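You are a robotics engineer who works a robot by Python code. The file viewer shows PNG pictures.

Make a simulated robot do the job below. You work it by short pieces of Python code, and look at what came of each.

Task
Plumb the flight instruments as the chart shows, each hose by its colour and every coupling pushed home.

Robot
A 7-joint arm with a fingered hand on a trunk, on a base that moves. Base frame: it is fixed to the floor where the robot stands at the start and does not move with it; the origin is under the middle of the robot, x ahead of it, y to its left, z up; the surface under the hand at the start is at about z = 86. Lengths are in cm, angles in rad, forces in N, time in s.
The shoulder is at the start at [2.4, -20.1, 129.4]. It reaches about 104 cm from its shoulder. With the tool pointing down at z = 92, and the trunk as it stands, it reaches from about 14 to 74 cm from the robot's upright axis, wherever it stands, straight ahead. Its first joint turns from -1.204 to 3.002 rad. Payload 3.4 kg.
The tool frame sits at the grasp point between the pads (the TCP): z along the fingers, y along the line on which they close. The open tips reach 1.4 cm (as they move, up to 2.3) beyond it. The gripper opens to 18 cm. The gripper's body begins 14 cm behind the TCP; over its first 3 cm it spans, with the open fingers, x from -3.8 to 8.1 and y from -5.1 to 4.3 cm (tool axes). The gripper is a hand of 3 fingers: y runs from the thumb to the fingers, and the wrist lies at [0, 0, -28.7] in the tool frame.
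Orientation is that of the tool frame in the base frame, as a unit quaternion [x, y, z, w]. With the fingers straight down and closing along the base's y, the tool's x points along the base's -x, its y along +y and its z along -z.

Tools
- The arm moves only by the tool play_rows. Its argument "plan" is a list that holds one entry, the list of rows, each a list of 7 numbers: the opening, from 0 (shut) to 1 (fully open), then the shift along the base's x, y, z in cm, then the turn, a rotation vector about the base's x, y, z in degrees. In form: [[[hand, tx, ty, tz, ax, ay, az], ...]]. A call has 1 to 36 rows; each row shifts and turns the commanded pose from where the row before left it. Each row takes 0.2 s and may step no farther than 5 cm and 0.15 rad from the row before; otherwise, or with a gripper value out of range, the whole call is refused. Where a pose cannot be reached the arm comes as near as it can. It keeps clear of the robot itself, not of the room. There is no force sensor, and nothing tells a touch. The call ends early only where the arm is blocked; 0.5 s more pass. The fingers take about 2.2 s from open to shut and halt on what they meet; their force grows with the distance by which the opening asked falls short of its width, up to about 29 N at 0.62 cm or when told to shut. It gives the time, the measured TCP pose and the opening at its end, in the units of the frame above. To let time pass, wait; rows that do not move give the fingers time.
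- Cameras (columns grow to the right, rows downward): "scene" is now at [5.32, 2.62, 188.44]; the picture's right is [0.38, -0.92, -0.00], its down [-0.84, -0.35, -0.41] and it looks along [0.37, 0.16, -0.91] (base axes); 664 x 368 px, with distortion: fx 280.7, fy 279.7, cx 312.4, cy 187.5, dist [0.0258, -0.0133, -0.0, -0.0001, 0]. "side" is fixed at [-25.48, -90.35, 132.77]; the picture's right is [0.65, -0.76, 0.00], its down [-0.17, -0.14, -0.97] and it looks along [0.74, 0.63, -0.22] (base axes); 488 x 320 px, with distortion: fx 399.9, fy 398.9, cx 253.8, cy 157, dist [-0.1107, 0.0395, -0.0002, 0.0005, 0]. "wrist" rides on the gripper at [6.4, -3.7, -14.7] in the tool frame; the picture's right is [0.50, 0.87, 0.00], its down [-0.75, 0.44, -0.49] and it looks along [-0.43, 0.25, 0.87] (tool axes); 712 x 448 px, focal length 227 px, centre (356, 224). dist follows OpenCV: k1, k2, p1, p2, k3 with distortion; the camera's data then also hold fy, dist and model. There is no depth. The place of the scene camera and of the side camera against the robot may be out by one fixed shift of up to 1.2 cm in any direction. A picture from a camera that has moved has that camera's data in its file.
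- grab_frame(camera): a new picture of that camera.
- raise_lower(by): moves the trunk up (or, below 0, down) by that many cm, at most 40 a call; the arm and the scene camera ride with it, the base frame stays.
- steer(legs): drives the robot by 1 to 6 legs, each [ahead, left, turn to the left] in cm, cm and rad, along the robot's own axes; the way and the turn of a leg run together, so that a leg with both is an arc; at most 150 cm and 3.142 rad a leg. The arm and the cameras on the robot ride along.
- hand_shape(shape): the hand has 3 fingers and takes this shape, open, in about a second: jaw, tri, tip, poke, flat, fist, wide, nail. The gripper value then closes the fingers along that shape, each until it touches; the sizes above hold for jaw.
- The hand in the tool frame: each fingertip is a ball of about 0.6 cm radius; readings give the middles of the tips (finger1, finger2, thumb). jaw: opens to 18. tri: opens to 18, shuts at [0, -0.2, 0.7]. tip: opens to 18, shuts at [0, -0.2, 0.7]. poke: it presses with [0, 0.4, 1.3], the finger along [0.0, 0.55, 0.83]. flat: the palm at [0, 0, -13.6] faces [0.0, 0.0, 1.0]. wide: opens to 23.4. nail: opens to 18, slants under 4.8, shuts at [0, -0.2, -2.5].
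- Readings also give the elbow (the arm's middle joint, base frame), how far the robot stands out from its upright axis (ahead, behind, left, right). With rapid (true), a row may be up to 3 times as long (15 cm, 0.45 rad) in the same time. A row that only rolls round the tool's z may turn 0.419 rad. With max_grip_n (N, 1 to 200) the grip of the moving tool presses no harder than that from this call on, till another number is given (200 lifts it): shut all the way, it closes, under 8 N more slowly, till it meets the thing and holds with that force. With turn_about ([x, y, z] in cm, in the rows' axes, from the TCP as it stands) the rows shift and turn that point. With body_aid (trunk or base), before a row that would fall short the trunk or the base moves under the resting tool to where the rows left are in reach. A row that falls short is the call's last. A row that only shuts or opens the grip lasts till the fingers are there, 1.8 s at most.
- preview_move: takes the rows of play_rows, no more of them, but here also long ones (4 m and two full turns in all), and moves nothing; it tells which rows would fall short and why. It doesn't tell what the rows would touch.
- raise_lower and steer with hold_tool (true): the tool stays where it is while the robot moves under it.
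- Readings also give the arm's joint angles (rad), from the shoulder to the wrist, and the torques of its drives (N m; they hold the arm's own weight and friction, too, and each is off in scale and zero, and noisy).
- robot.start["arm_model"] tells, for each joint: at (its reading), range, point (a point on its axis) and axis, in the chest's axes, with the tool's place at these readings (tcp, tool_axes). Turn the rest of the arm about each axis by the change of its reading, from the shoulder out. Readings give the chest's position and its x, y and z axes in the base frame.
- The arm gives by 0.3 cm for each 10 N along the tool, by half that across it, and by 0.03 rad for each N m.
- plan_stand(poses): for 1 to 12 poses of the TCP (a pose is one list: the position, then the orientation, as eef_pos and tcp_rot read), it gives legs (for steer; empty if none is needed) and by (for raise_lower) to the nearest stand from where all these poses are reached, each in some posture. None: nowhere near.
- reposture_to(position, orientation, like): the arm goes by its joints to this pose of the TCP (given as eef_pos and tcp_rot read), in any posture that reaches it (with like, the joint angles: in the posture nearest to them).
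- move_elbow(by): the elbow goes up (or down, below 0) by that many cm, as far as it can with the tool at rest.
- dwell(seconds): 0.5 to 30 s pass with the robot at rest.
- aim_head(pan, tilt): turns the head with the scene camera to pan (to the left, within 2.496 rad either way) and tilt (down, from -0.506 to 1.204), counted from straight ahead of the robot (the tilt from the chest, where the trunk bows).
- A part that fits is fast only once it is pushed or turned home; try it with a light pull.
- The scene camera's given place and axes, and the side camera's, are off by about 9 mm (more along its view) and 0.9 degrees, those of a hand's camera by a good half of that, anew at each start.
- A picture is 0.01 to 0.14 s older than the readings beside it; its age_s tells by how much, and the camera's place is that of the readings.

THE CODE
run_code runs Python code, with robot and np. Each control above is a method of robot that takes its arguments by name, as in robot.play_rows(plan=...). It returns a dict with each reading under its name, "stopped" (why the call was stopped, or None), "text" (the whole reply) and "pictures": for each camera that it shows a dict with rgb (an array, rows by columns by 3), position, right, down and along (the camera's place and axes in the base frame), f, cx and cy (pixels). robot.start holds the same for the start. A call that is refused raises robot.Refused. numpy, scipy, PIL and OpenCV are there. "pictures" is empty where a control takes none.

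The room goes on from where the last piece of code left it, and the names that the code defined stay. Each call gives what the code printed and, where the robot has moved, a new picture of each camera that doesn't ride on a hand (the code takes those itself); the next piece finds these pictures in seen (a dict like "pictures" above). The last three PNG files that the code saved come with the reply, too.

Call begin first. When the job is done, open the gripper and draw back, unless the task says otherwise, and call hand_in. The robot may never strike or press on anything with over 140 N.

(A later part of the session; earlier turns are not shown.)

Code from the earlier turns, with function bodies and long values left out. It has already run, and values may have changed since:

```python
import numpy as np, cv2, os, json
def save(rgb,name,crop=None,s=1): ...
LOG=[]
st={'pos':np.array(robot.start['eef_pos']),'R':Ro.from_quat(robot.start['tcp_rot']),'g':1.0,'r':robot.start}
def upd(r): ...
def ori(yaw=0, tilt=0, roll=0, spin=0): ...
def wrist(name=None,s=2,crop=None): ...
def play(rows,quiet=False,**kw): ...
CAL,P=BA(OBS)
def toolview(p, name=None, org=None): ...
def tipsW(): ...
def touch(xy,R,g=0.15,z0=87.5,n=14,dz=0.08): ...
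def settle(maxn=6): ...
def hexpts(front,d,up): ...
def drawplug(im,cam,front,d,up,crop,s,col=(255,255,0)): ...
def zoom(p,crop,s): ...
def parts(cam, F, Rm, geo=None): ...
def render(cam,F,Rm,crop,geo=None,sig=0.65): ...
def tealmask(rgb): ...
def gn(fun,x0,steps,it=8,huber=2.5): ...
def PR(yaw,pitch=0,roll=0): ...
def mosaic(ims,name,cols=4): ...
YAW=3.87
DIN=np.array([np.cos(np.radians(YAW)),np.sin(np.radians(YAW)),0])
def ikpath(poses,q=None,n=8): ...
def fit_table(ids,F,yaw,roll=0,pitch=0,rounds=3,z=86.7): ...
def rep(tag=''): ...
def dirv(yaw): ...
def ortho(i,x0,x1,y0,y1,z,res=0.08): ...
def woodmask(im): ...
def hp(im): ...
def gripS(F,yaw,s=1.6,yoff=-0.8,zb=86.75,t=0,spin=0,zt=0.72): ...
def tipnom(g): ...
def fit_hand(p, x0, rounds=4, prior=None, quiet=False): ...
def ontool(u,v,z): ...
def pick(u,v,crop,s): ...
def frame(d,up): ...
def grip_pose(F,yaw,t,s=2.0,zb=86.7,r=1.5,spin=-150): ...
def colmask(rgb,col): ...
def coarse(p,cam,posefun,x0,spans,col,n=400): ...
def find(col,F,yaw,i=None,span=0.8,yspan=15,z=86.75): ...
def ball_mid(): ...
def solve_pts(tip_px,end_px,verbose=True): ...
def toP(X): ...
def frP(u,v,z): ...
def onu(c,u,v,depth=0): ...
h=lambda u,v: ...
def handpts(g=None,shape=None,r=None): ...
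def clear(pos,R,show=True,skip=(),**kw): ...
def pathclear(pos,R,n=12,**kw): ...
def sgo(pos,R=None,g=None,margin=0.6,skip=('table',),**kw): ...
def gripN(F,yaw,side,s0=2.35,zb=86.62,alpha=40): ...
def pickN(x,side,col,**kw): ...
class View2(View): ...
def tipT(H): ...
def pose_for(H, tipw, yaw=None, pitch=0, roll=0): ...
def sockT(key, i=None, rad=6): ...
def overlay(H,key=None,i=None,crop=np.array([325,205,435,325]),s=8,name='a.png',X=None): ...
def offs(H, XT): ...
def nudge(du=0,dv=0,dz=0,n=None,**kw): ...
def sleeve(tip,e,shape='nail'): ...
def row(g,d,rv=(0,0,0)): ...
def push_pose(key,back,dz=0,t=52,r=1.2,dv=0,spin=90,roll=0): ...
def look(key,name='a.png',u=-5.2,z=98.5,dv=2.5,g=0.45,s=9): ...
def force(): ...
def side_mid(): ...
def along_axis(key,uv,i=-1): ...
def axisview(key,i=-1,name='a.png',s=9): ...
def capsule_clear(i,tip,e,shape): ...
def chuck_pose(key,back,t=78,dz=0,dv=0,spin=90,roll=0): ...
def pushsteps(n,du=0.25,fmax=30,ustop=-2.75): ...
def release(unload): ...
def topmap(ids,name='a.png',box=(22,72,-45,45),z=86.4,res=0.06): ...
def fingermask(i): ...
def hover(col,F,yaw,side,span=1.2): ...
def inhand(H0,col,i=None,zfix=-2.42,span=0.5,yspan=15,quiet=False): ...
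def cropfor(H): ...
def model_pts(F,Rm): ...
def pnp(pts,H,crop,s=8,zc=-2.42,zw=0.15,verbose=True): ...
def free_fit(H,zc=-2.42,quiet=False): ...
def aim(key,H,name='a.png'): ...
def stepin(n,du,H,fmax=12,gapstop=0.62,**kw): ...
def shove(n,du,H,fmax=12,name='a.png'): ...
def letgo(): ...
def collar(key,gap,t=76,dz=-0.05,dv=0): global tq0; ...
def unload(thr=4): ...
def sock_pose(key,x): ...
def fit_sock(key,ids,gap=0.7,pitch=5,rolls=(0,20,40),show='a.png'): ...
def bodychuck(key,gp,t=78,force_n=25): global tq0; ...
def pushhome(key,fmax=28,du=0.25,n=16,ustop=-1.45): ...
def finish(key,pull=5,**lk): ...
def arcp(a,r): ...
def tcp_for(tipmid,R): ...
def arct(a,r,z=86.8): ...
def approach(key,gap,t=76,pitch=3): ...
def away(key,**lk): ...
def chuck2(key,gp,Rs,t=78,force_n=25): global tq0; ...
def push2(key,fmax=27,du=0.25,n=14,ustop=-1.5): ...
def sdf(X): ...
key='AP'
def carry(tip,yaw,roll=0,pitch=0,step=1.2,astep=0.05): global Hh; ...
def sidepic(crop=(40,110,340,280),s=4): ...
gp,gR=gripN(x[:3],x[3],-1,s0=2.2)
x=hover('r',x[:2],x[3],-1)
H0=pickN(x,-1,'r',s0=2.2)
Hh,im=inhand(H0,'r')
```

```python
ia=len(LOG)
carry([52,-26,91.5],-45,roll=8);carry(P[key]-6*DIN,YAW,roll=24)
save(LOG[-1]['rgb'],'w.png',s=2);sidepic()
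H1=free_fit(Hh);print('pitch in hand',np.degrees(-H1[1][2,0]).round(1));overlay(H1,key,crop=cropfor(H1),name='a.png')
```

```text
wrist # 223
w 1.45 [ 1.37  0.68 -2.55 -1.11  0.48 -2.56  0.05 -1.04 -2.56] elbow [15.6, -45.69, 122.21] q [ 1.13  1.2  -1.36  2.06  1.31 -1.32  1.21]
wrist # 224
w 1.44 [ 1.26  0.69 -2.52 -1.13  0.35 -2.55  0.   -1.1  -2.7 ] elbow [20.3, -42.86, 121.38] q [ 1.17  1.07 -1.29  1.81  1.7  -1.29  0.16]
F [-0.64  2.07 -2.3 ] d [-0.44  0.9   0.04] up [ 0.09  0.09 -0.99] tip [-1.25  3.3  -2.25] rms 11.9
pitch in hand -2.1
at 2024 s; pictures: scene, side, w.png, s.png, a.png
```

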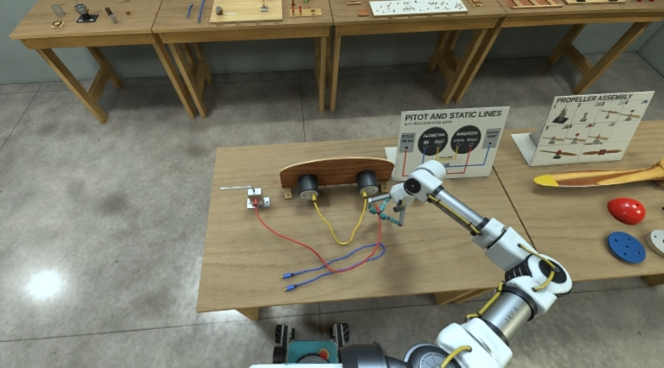

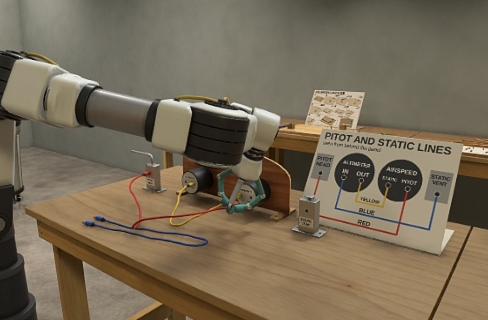

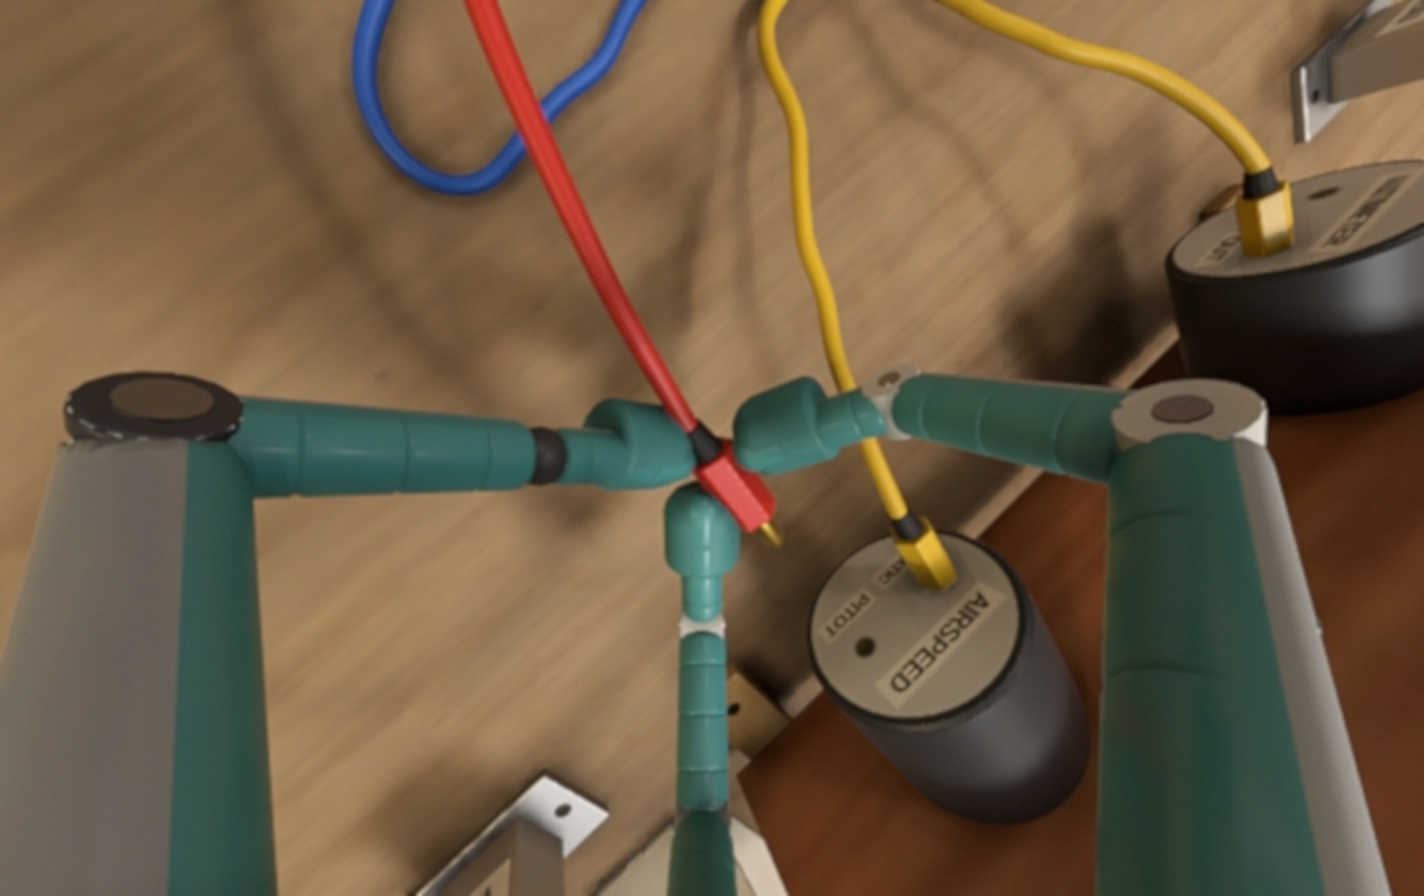

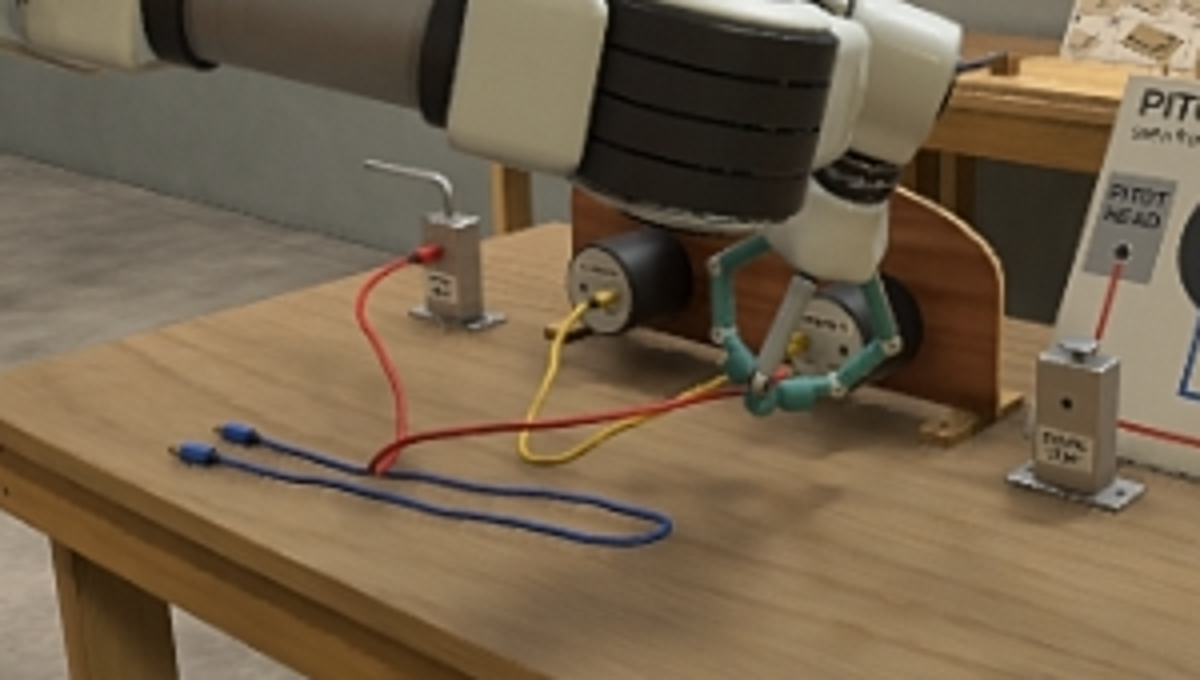

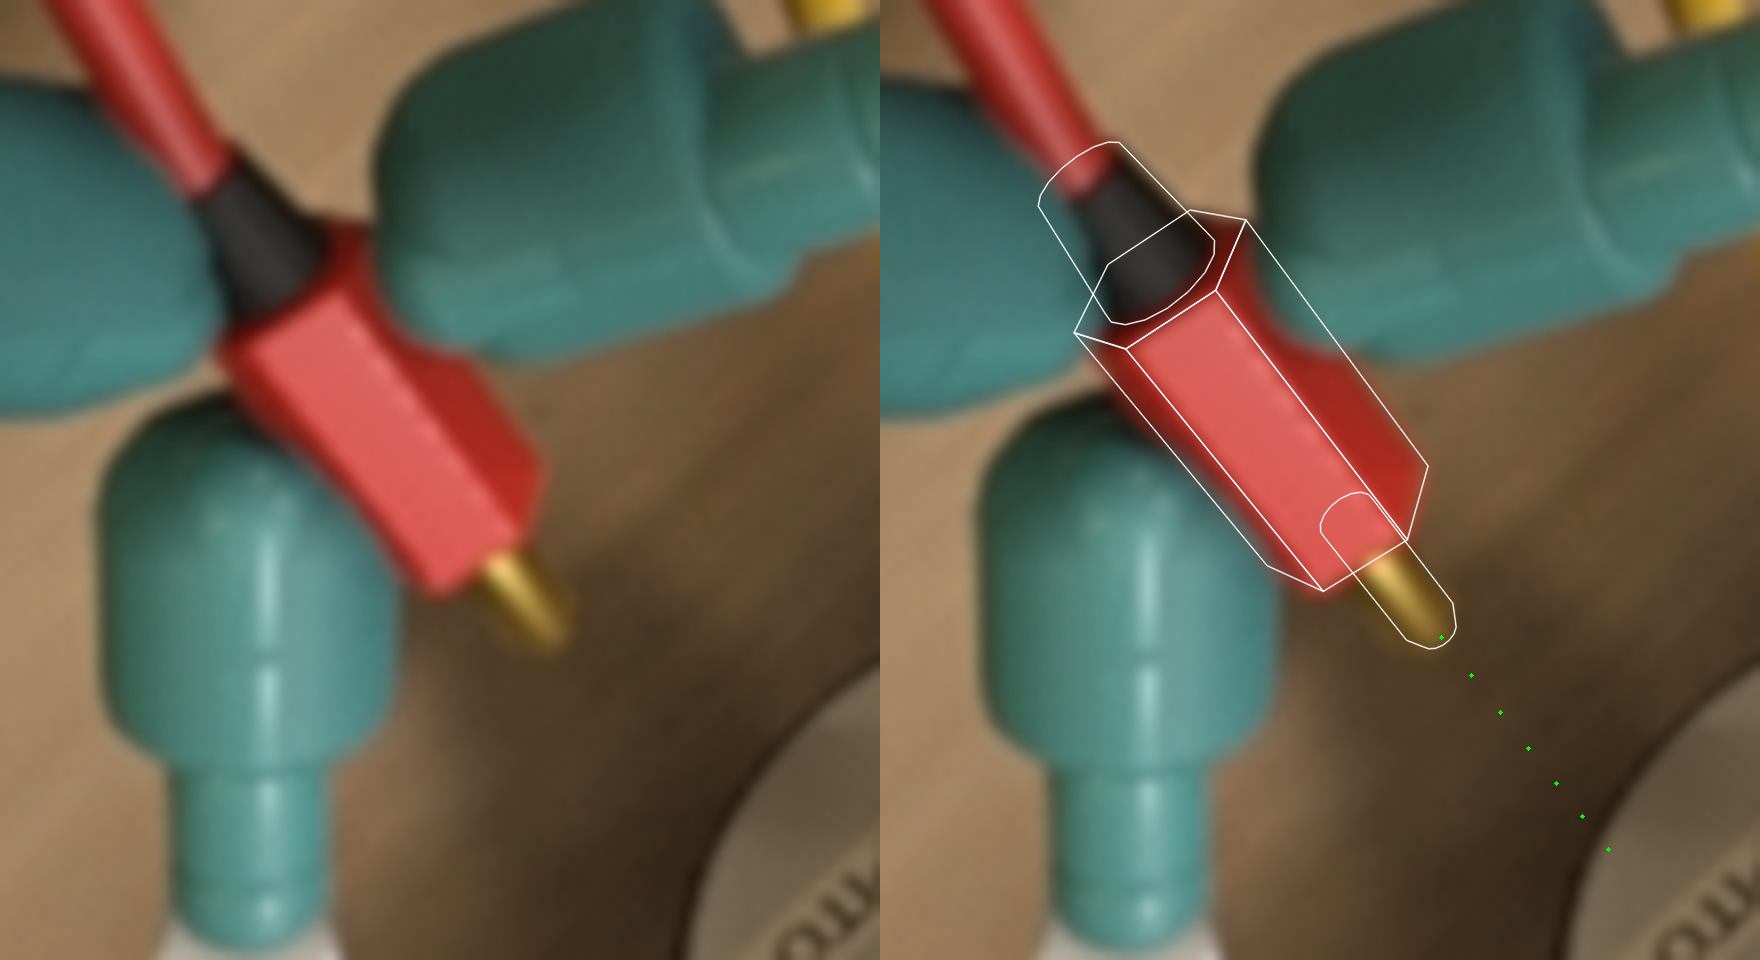

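```python
play([row(0.0,[0,0,0])]*2,quiet=True,max_grip_n=7);settle();wrist();H1=free_fit(H1)
pp,RR=pose_for(H1,P[key]-1.3*DIN,pitch=0,roll=28);sgo(pp,RR,step=0.8,astep=0.04,fix=1,margin=0.3)
Hh,o=aim(key,H1)
nudge(o[0]-0.45,o[1],o[2]);Hh,o=aim(key,Hh,name='b.png');rep()
```

```text
wrist # 225
F [-0.63  2.11 -2.21] d [-0.45  0.89  0.08] up [ 0.09  0.13 -0.99] tip [-1.25  3.34 -2.1 ] rms 11.3
t 2035.4 pos [ 57.66 -15.44  90.67] err [ 0.12  0.09 -0.08] [-0.03 -0.19  0.16] w 1.18 q [ 1.17  1.02 -1.27  1.68  1.73 -1.21  0.04] settle 3
wrist # 226
F [-0.61  2.13 -2.21] d [-0.45  0.89  0.08] up [ 0.07  0.12 -0.99] tip [-1.23  3.35 -2.11] rms 12.8
dot pred [396.38 283.19] seen [397.76 281.61   0.81]
hole-tip (u,v,z) [ 1.17 -0.1   0.06] plug dir (v,z) deg [0.09 0.35]
tips in plug frame [-2.02  1.12  0.17 -1.38 -1.19  0.3  -3.   -0.84  0.12] pitch in hand -4.5
wrist # 227
F [-0.61  2.13 -2.21] d [-0.45  0.89  0.08] up [ 0.07  0.12 -0.99] tip [-1.23  3.35 -2.11] rms 13.4
dot pred [394.99 274.66] seen [394.33 274.44   0.79]
hole-tip (u,v,z) [0.51 0.02 0.04] plug dir (v,z) deg [0.09 0.35]
tips in plug frame [-2.02  1.12  0.17 -1.38 -1.19  0.3  -3.   -0.84  0.12] pitch in hand -4.5
 w 1.18 tips [ 1.31  0.84 -2.41 -1.02  0.41 -2.76  0.01 -0.9  -2.67] z [93.58 92.87 92.82] pos [ 58.27 -15.62  90.72] tq [18.79  4.13 11.08  1.69 -0.49  0.12 -0.09]
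at 2038 s; pictures: scene, side, a.png, b.png
```

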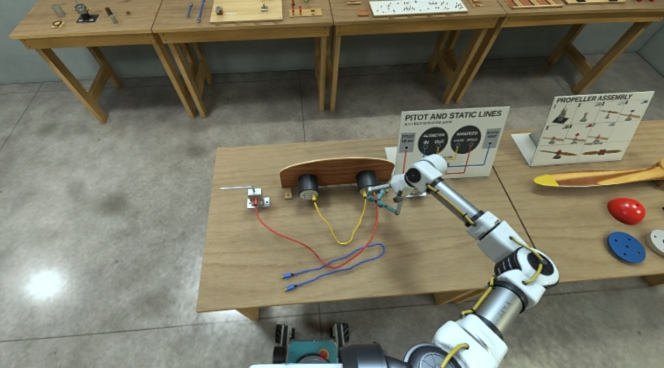

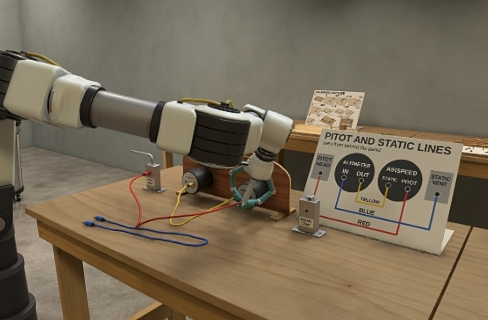

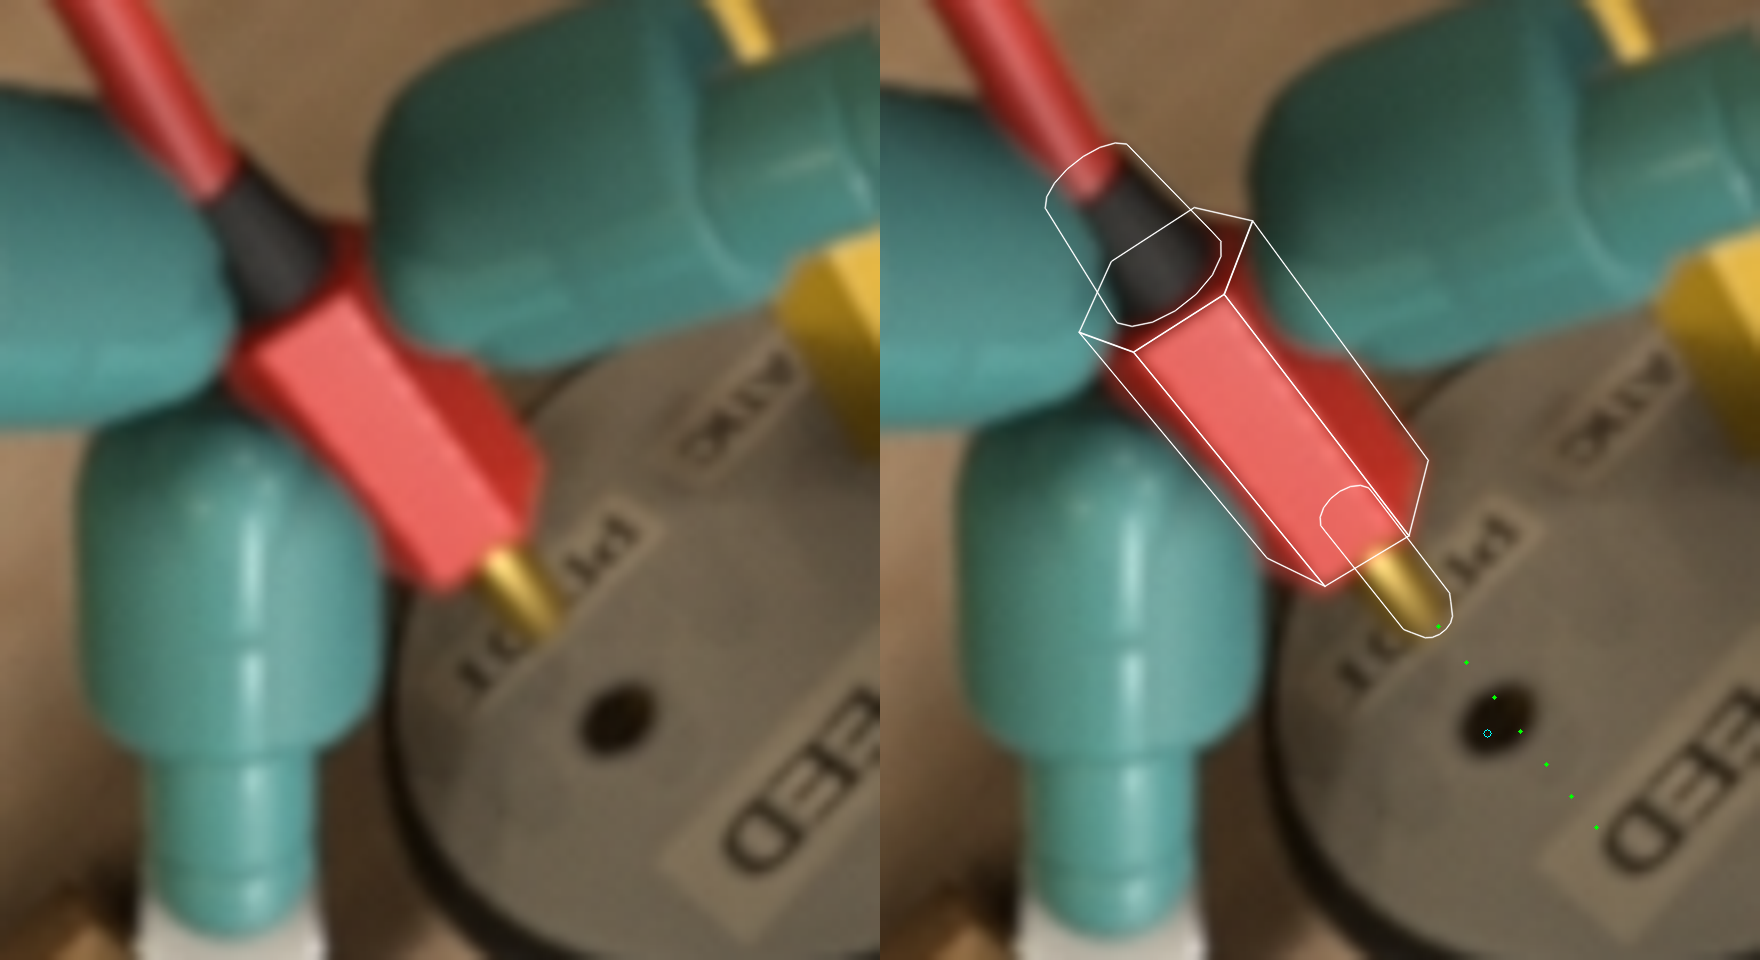

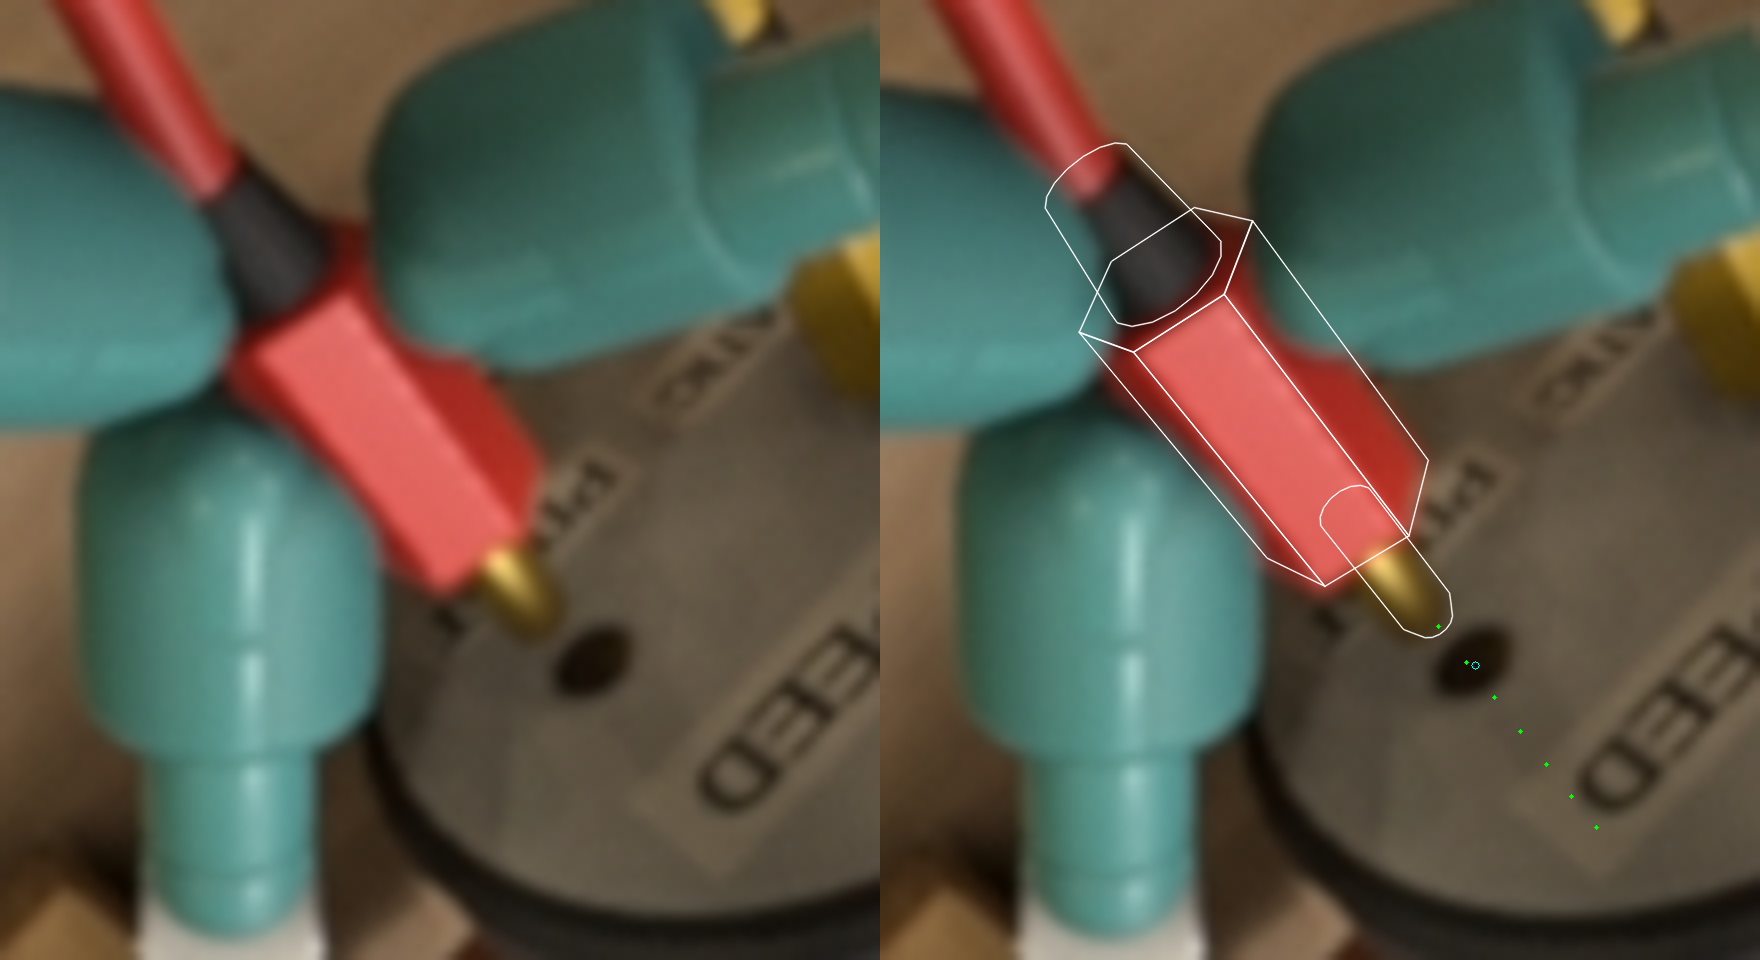

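```python
nudge(0.12,0.02,0.02);tq0=np.array(st['r']['joint torques']);Hn=stepin(4,0.27,Hh,fmax=5)
```

```text
wrist # 228
0 gap 1.69 shift [0. 0. 0.] F [-0.01 -0.33  0.12] w 1.18 [ 1.31  0.84 -2.41 -1.02  0.41 -2.76  0.01 -0.9  -2.67]
wrist # 229
1 gap 1.52 shift [0. 0. 0.] F [-0.54 -0.36  1.4 ] w 1.18 [ 1.31  0.84 -2.41 -1.02  0.41 -2.76  0.01 -0.9  -2.67]
wrist # 230
2 gap 1.29 shift [-0.02  0.01  0.02] F [ 0.08 -0.69  0.75] w 1.18 [ 1.31  0.84 -2.41 -1.02  0.41 -2.76  0.01 -0.9  -2.67]
wrist # 231
3 gap 1.04 shift [-0.1   0.03 -0.01] F [2.31 0.21 0.19] w 1.18 [ 1.31  0.71 -2.38 -0.9   0.2  -2.66  0.   -0.98 -2.67]
at 2052 s; pictures: scene, side, a.png
```

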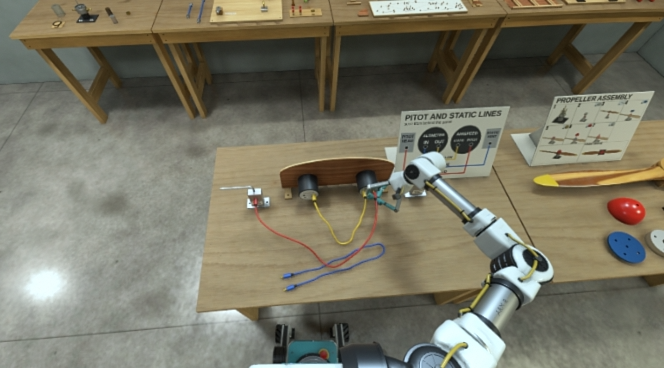

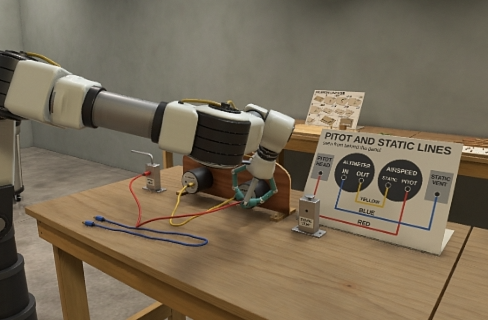

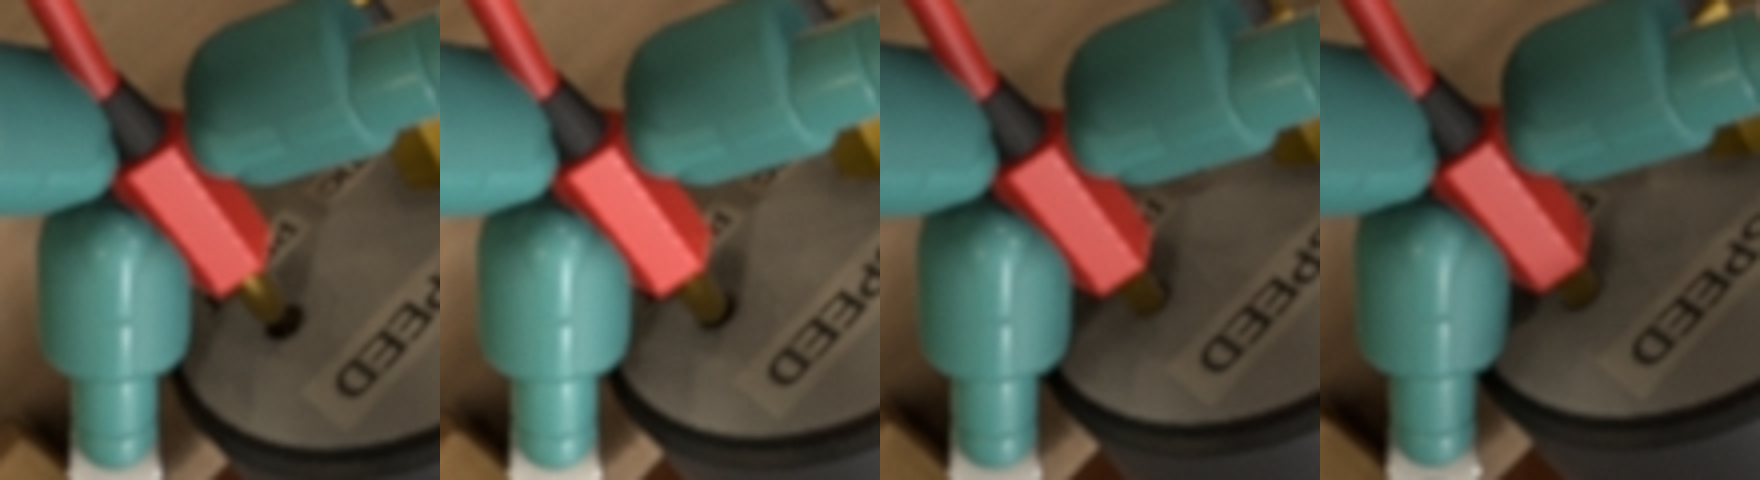

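```python
shove(6,0.25,Hh,fmax=11)
```

```text
wrist # 232
0 nominal gap 0.87 F [ 4.1  -0.18  1.75] w 1.18 tips u [-3.01 -2.49 -3.94] [ 1.31  0.71 -2.38 -0.9   0.2  -2.66  0.   -0.98 -2.67]
wrist # 233
1 nominal gap 0.47 F [ 2.82 -0.49  1.66] w 1.18 tips u [-2.61 -2.08 -3.53] [ 1.31  0.71 -2.38 -0.9   0.2  -2.66  0.   -0.98 -2.67]
wrist # 234
2 nominal gap 0.38 F [5.85 0.39 1.52] w 1.18 tips u [-2.59 -2.08 -3.42] [ 1.38  0.67 -2.39 -0.95  0.07 -2.68 -0.02 -0.97 -2.58]
wrist # 235
3 nominal gap 0.36 F [ 7.92 -0.41  1.6 ] w 1.13 tips u [-2.67 -2.07 -3.47] [ 1.42  0.57 -2.45 -0.95  0.07 -2.68  0.08 -0.99 -2.58]
wrist # 236
4 nominal gap 0.22 F [11.14  0.63  1.26] w 1.11 tips u [-2.53 -2.04 -3.47] [ 1.42  0.57 -2.45 -0.85  0.01 -2.75  0.05 -1.16 -2.66]
at 2067 s; pictures: scene, side, a.png
```

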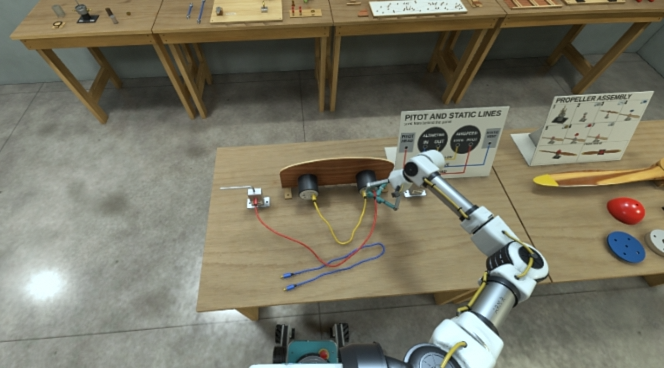

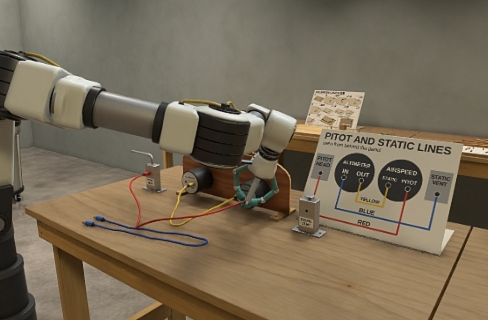

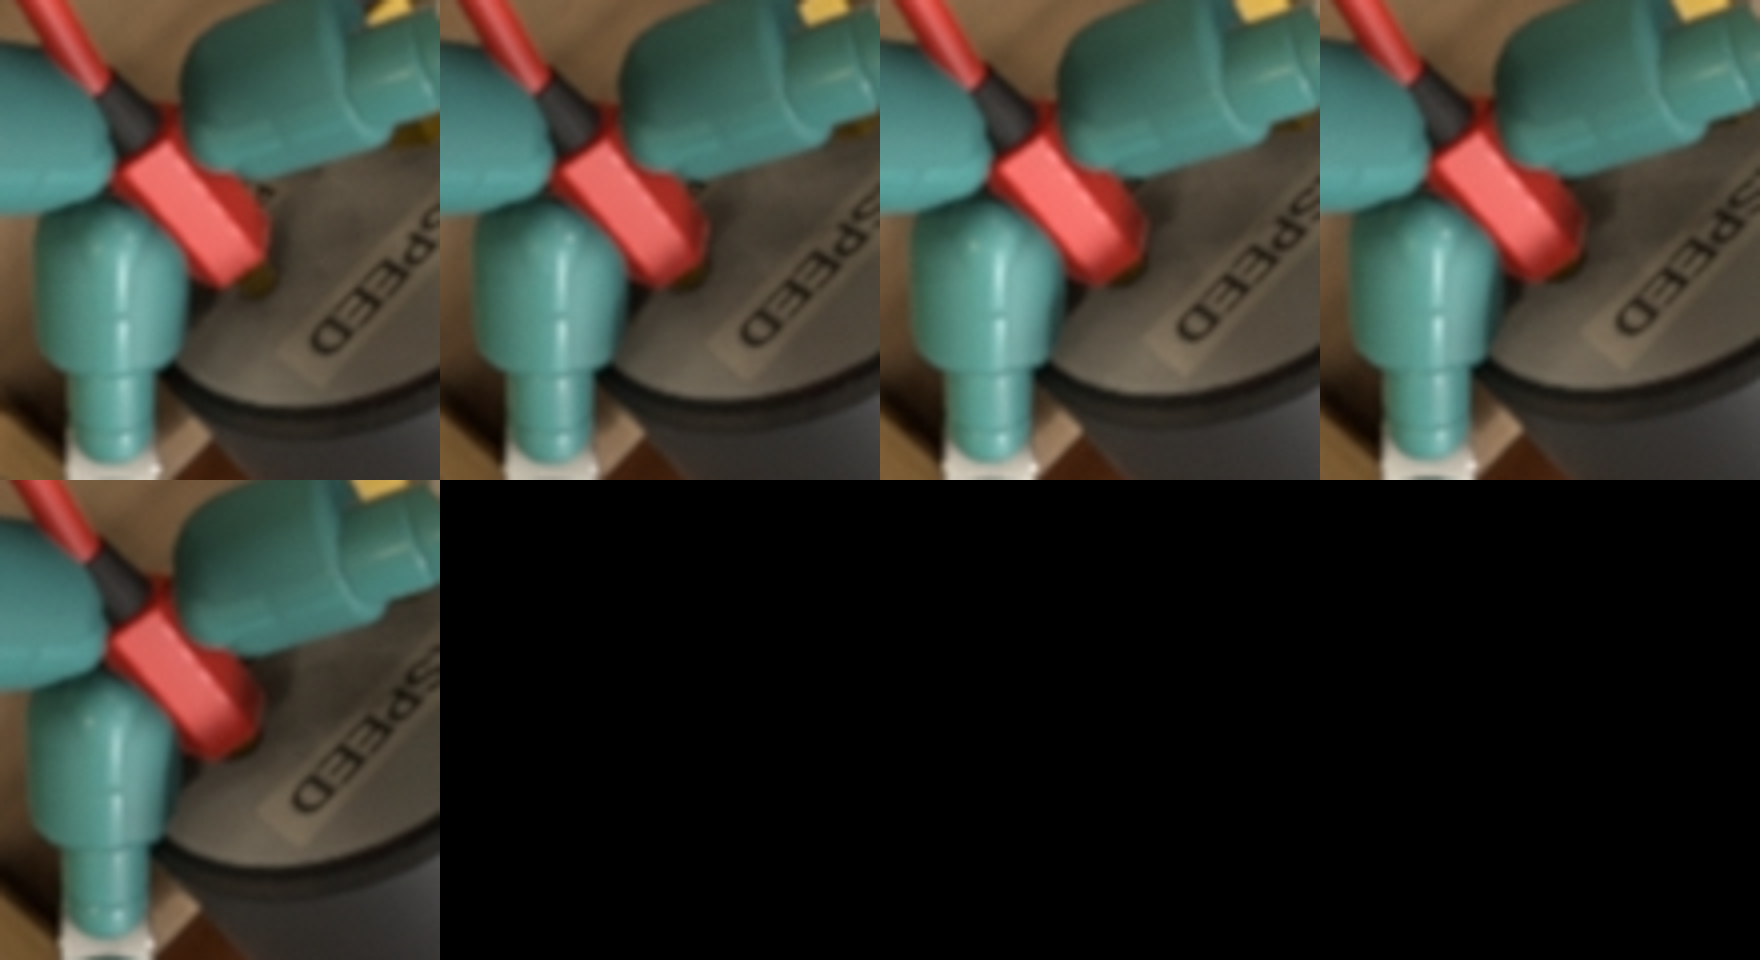

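```python
letgo();save(LOG[-1]['rgb'],'w.png',s=2)
v=toP(P[key])[1]
sgo(frP(-11,v,100),ori(YAW,10,0,0),g=0.2,astep=0.1);sgo(frP(-11,v,101),ori(YAW,10,0,40),g=0.2,astep=0.12,quiet=True)
upd(robot.hand_shape(shape='jaw'));play([row(0.3,[0,0,0])]*2,quiet=True,max_grip_n=20);settle()
look(key,u=-6,z=101,dv=2.0,g=0.3)
```

```text
unloaded [ 0.54 -0.03  0.54]
free [ 0.    0.65 -1.84]
wrist # 237
t 2084.7 pos [ 51.29 -16.64  99.97] err [-0.1   0.08 -0.03] [-0.11  0.35 -0.08] w 3.56 q [ 1.36  1.08 -1.36  2.18  1.35 -1.56 -0.55] settle 2
t 2102.3 pos [ 56.23 -14.29 100.97] err [-0.01  0.1  -0.03] [ 0.32  0.01 -0.06] w 5.4 q [ 1.5   0.86 -1.42  1.85  1.53 -1.67 -2.22] settle 3
wrist # 238
camera at [ -2.78 -17.92 114.6 ]
at 2102 s; pictures: scene, side, w.png, a.png
```

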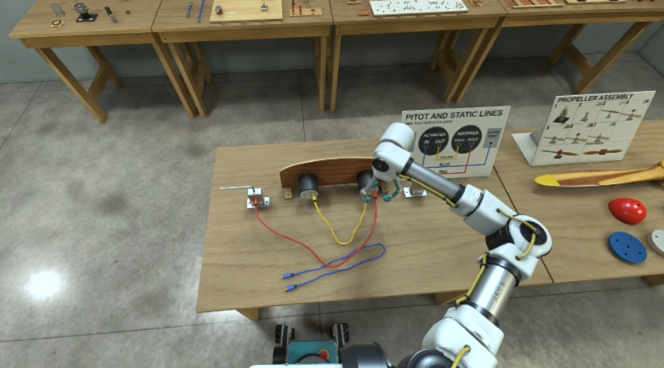

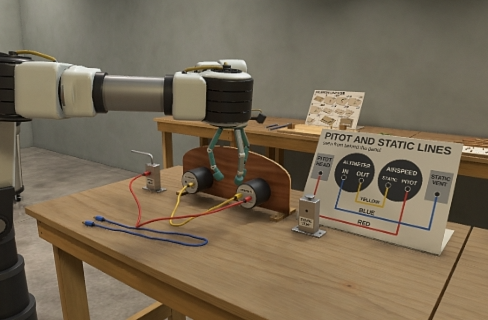

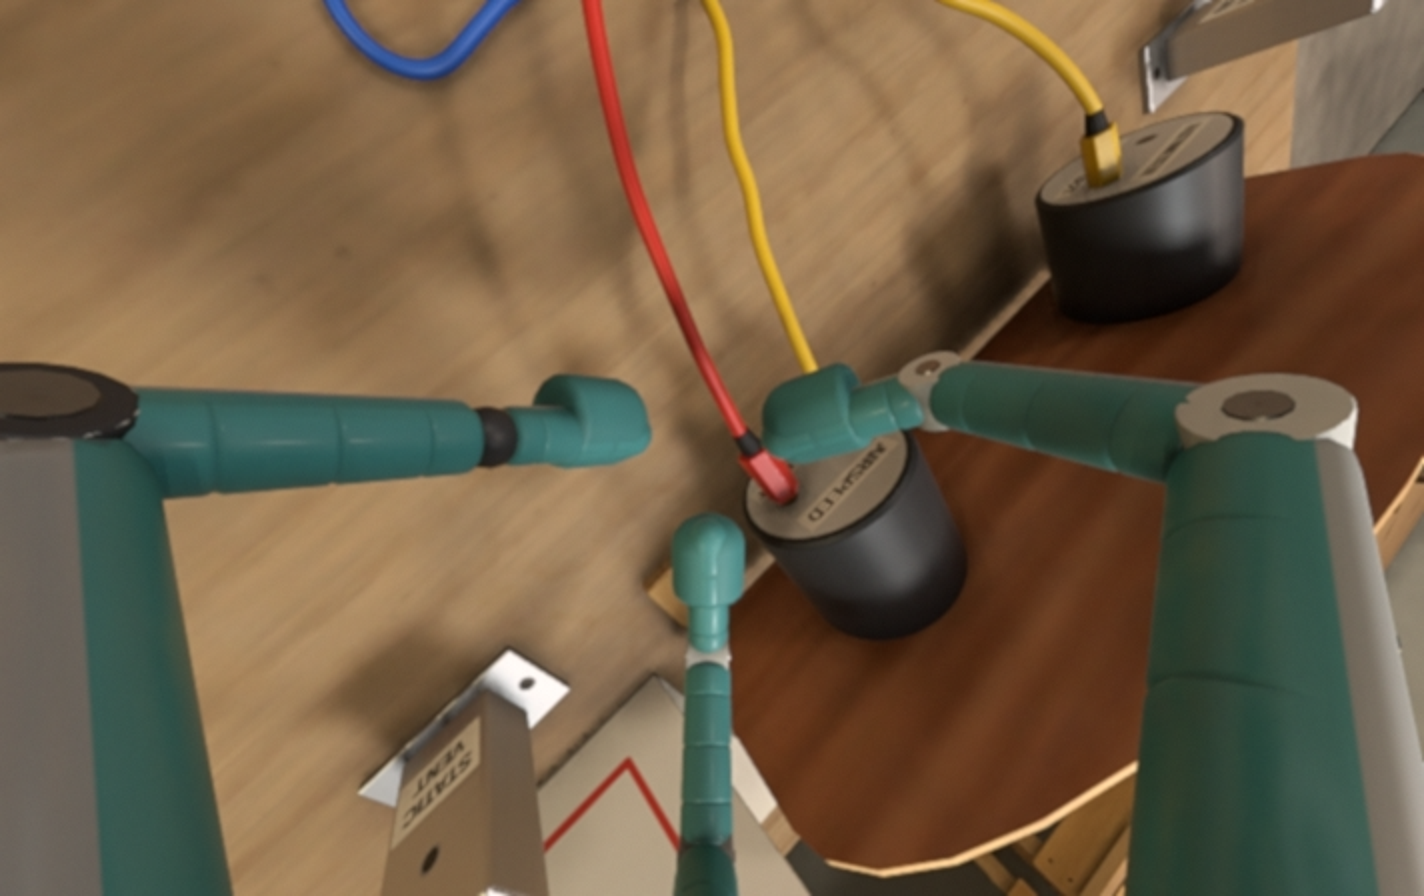

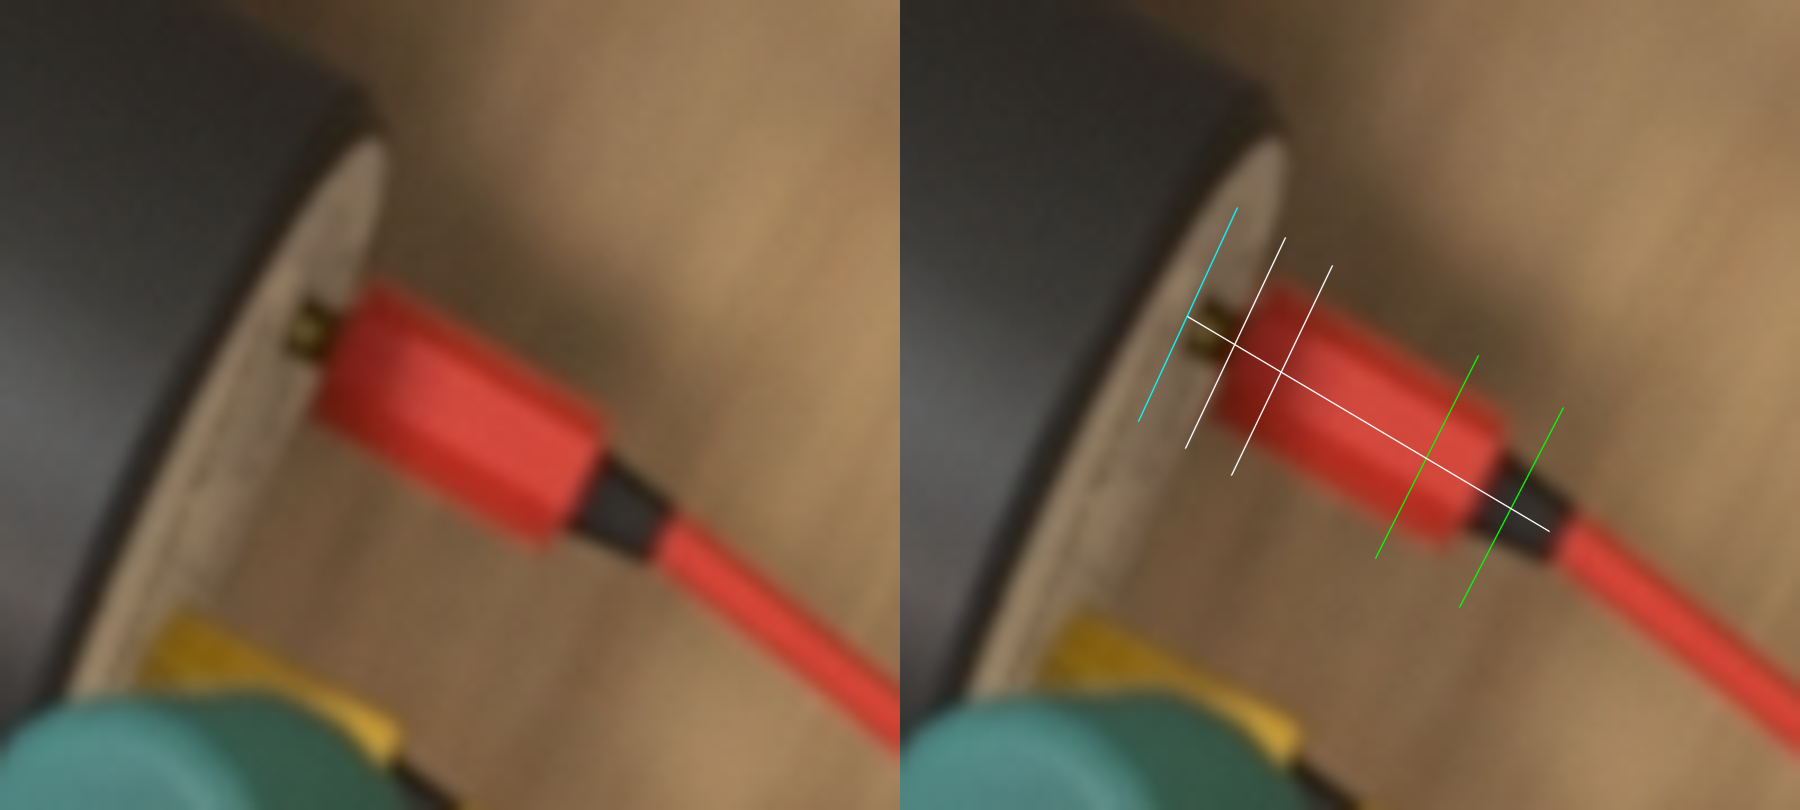

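```python
gap=0.6;il=len(LOG)-1
pp,RR=chuck_pose(key,gap+5,dz=6,t=45);sgo(pp,RR,g=0.18,quiet=True);wrist()
pp,RR=chuck_pose(key,gap+3.7,dz=4.0,t=72,spin=105);ikpath([('p',pp,RR)]);sgo(pp,RR,g=0.18,step=1.2,astep=0.06)
print('elbow',st['r']['elbow']);wrist('w.png')
Fs,Rs=fit_sock(key,[il,len(LOG)-2,len(LOG)-1],gap=gap,pitch=2)
for dl in (0,10,20,30,40,50,60):
    R=ori(YAW,76,0,90+dl);pp=frP(-2.6,toP(P[key])[1],93.02)-R.apply([0,0,.72]);print(dl,end=' ');clear(pp,R,g=0.15)
sidepic()
```

```text
wrist # 239
p [ 0.82  1.24 -1.6   2.15 -0.61 -0.94 -1.49] err 0.0 elbow [ 11.52 -46.7  117.61] wrist [ 30.13 -18.16 106.15]
t 2116.4 pos [ 57.35 -16.34  97.25] err [-0.04 -0.03 -0.01] [-0.1 -0.2  0.4] w 3.04 q [ 0.82  1.25 -1.61  2.15 -0.63 -0.94 -1.48] settle 5
elbow [11.55, -46.2, 118.12]
wrist # 240
AP gap,roll,yaw,pitch [ 0.67 24.49  1.44  0.82] 1.179 grip point [ -2.57 -13.99  93.  ] socket [ -0.   -13.92  93.04]
0 clear [(-0.06, 'plugAS', 'f21'), (1.51, 'air', 'th0'), (5.03, 'table', 'f12'), (7.38, 'feet', 'f10')]
10 clear [(0.63, 'plugAS', 'f21'), (1.52, 'air', 'th0'), (4.15, 'table', 'f22'), (7.45, 'feet', 'f10')]
20 clear [(1.29, 'plugAS', 'f21'), (1.54, 'air', 'th0'), (3.4, 'table', 'f22'), (7.57, 'feet', 'f10')]
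30 clear [(1.57, 'air', 'th0'), (1.89, 'plugAS', 'th0'), (2.79, 'table', 'f22'), (7.73, 'feet', 'f10')]
40 clear [(1.56, 'plugAS', 'th0'), (1.62, 'air', 'th0'), (2.34, 'table', 'f22'), (7.92, 'feet', 'f10')]
50 clear [(1.21, 'plugAS', 'th0'), (1.68, 'air', 'th0'), (2.06, 'table', 'f22'), (8.14, 'feet', 'f20')]
60 clear [(0.81, 'plugAS', 'th0'), (1.74, 'air', 'th0'), (1.97, 'table', 'f22'), (7.92, 'feet', 'f20')]
at 2116 s; pictures: scene, side, w.png, a.png, s.png
```

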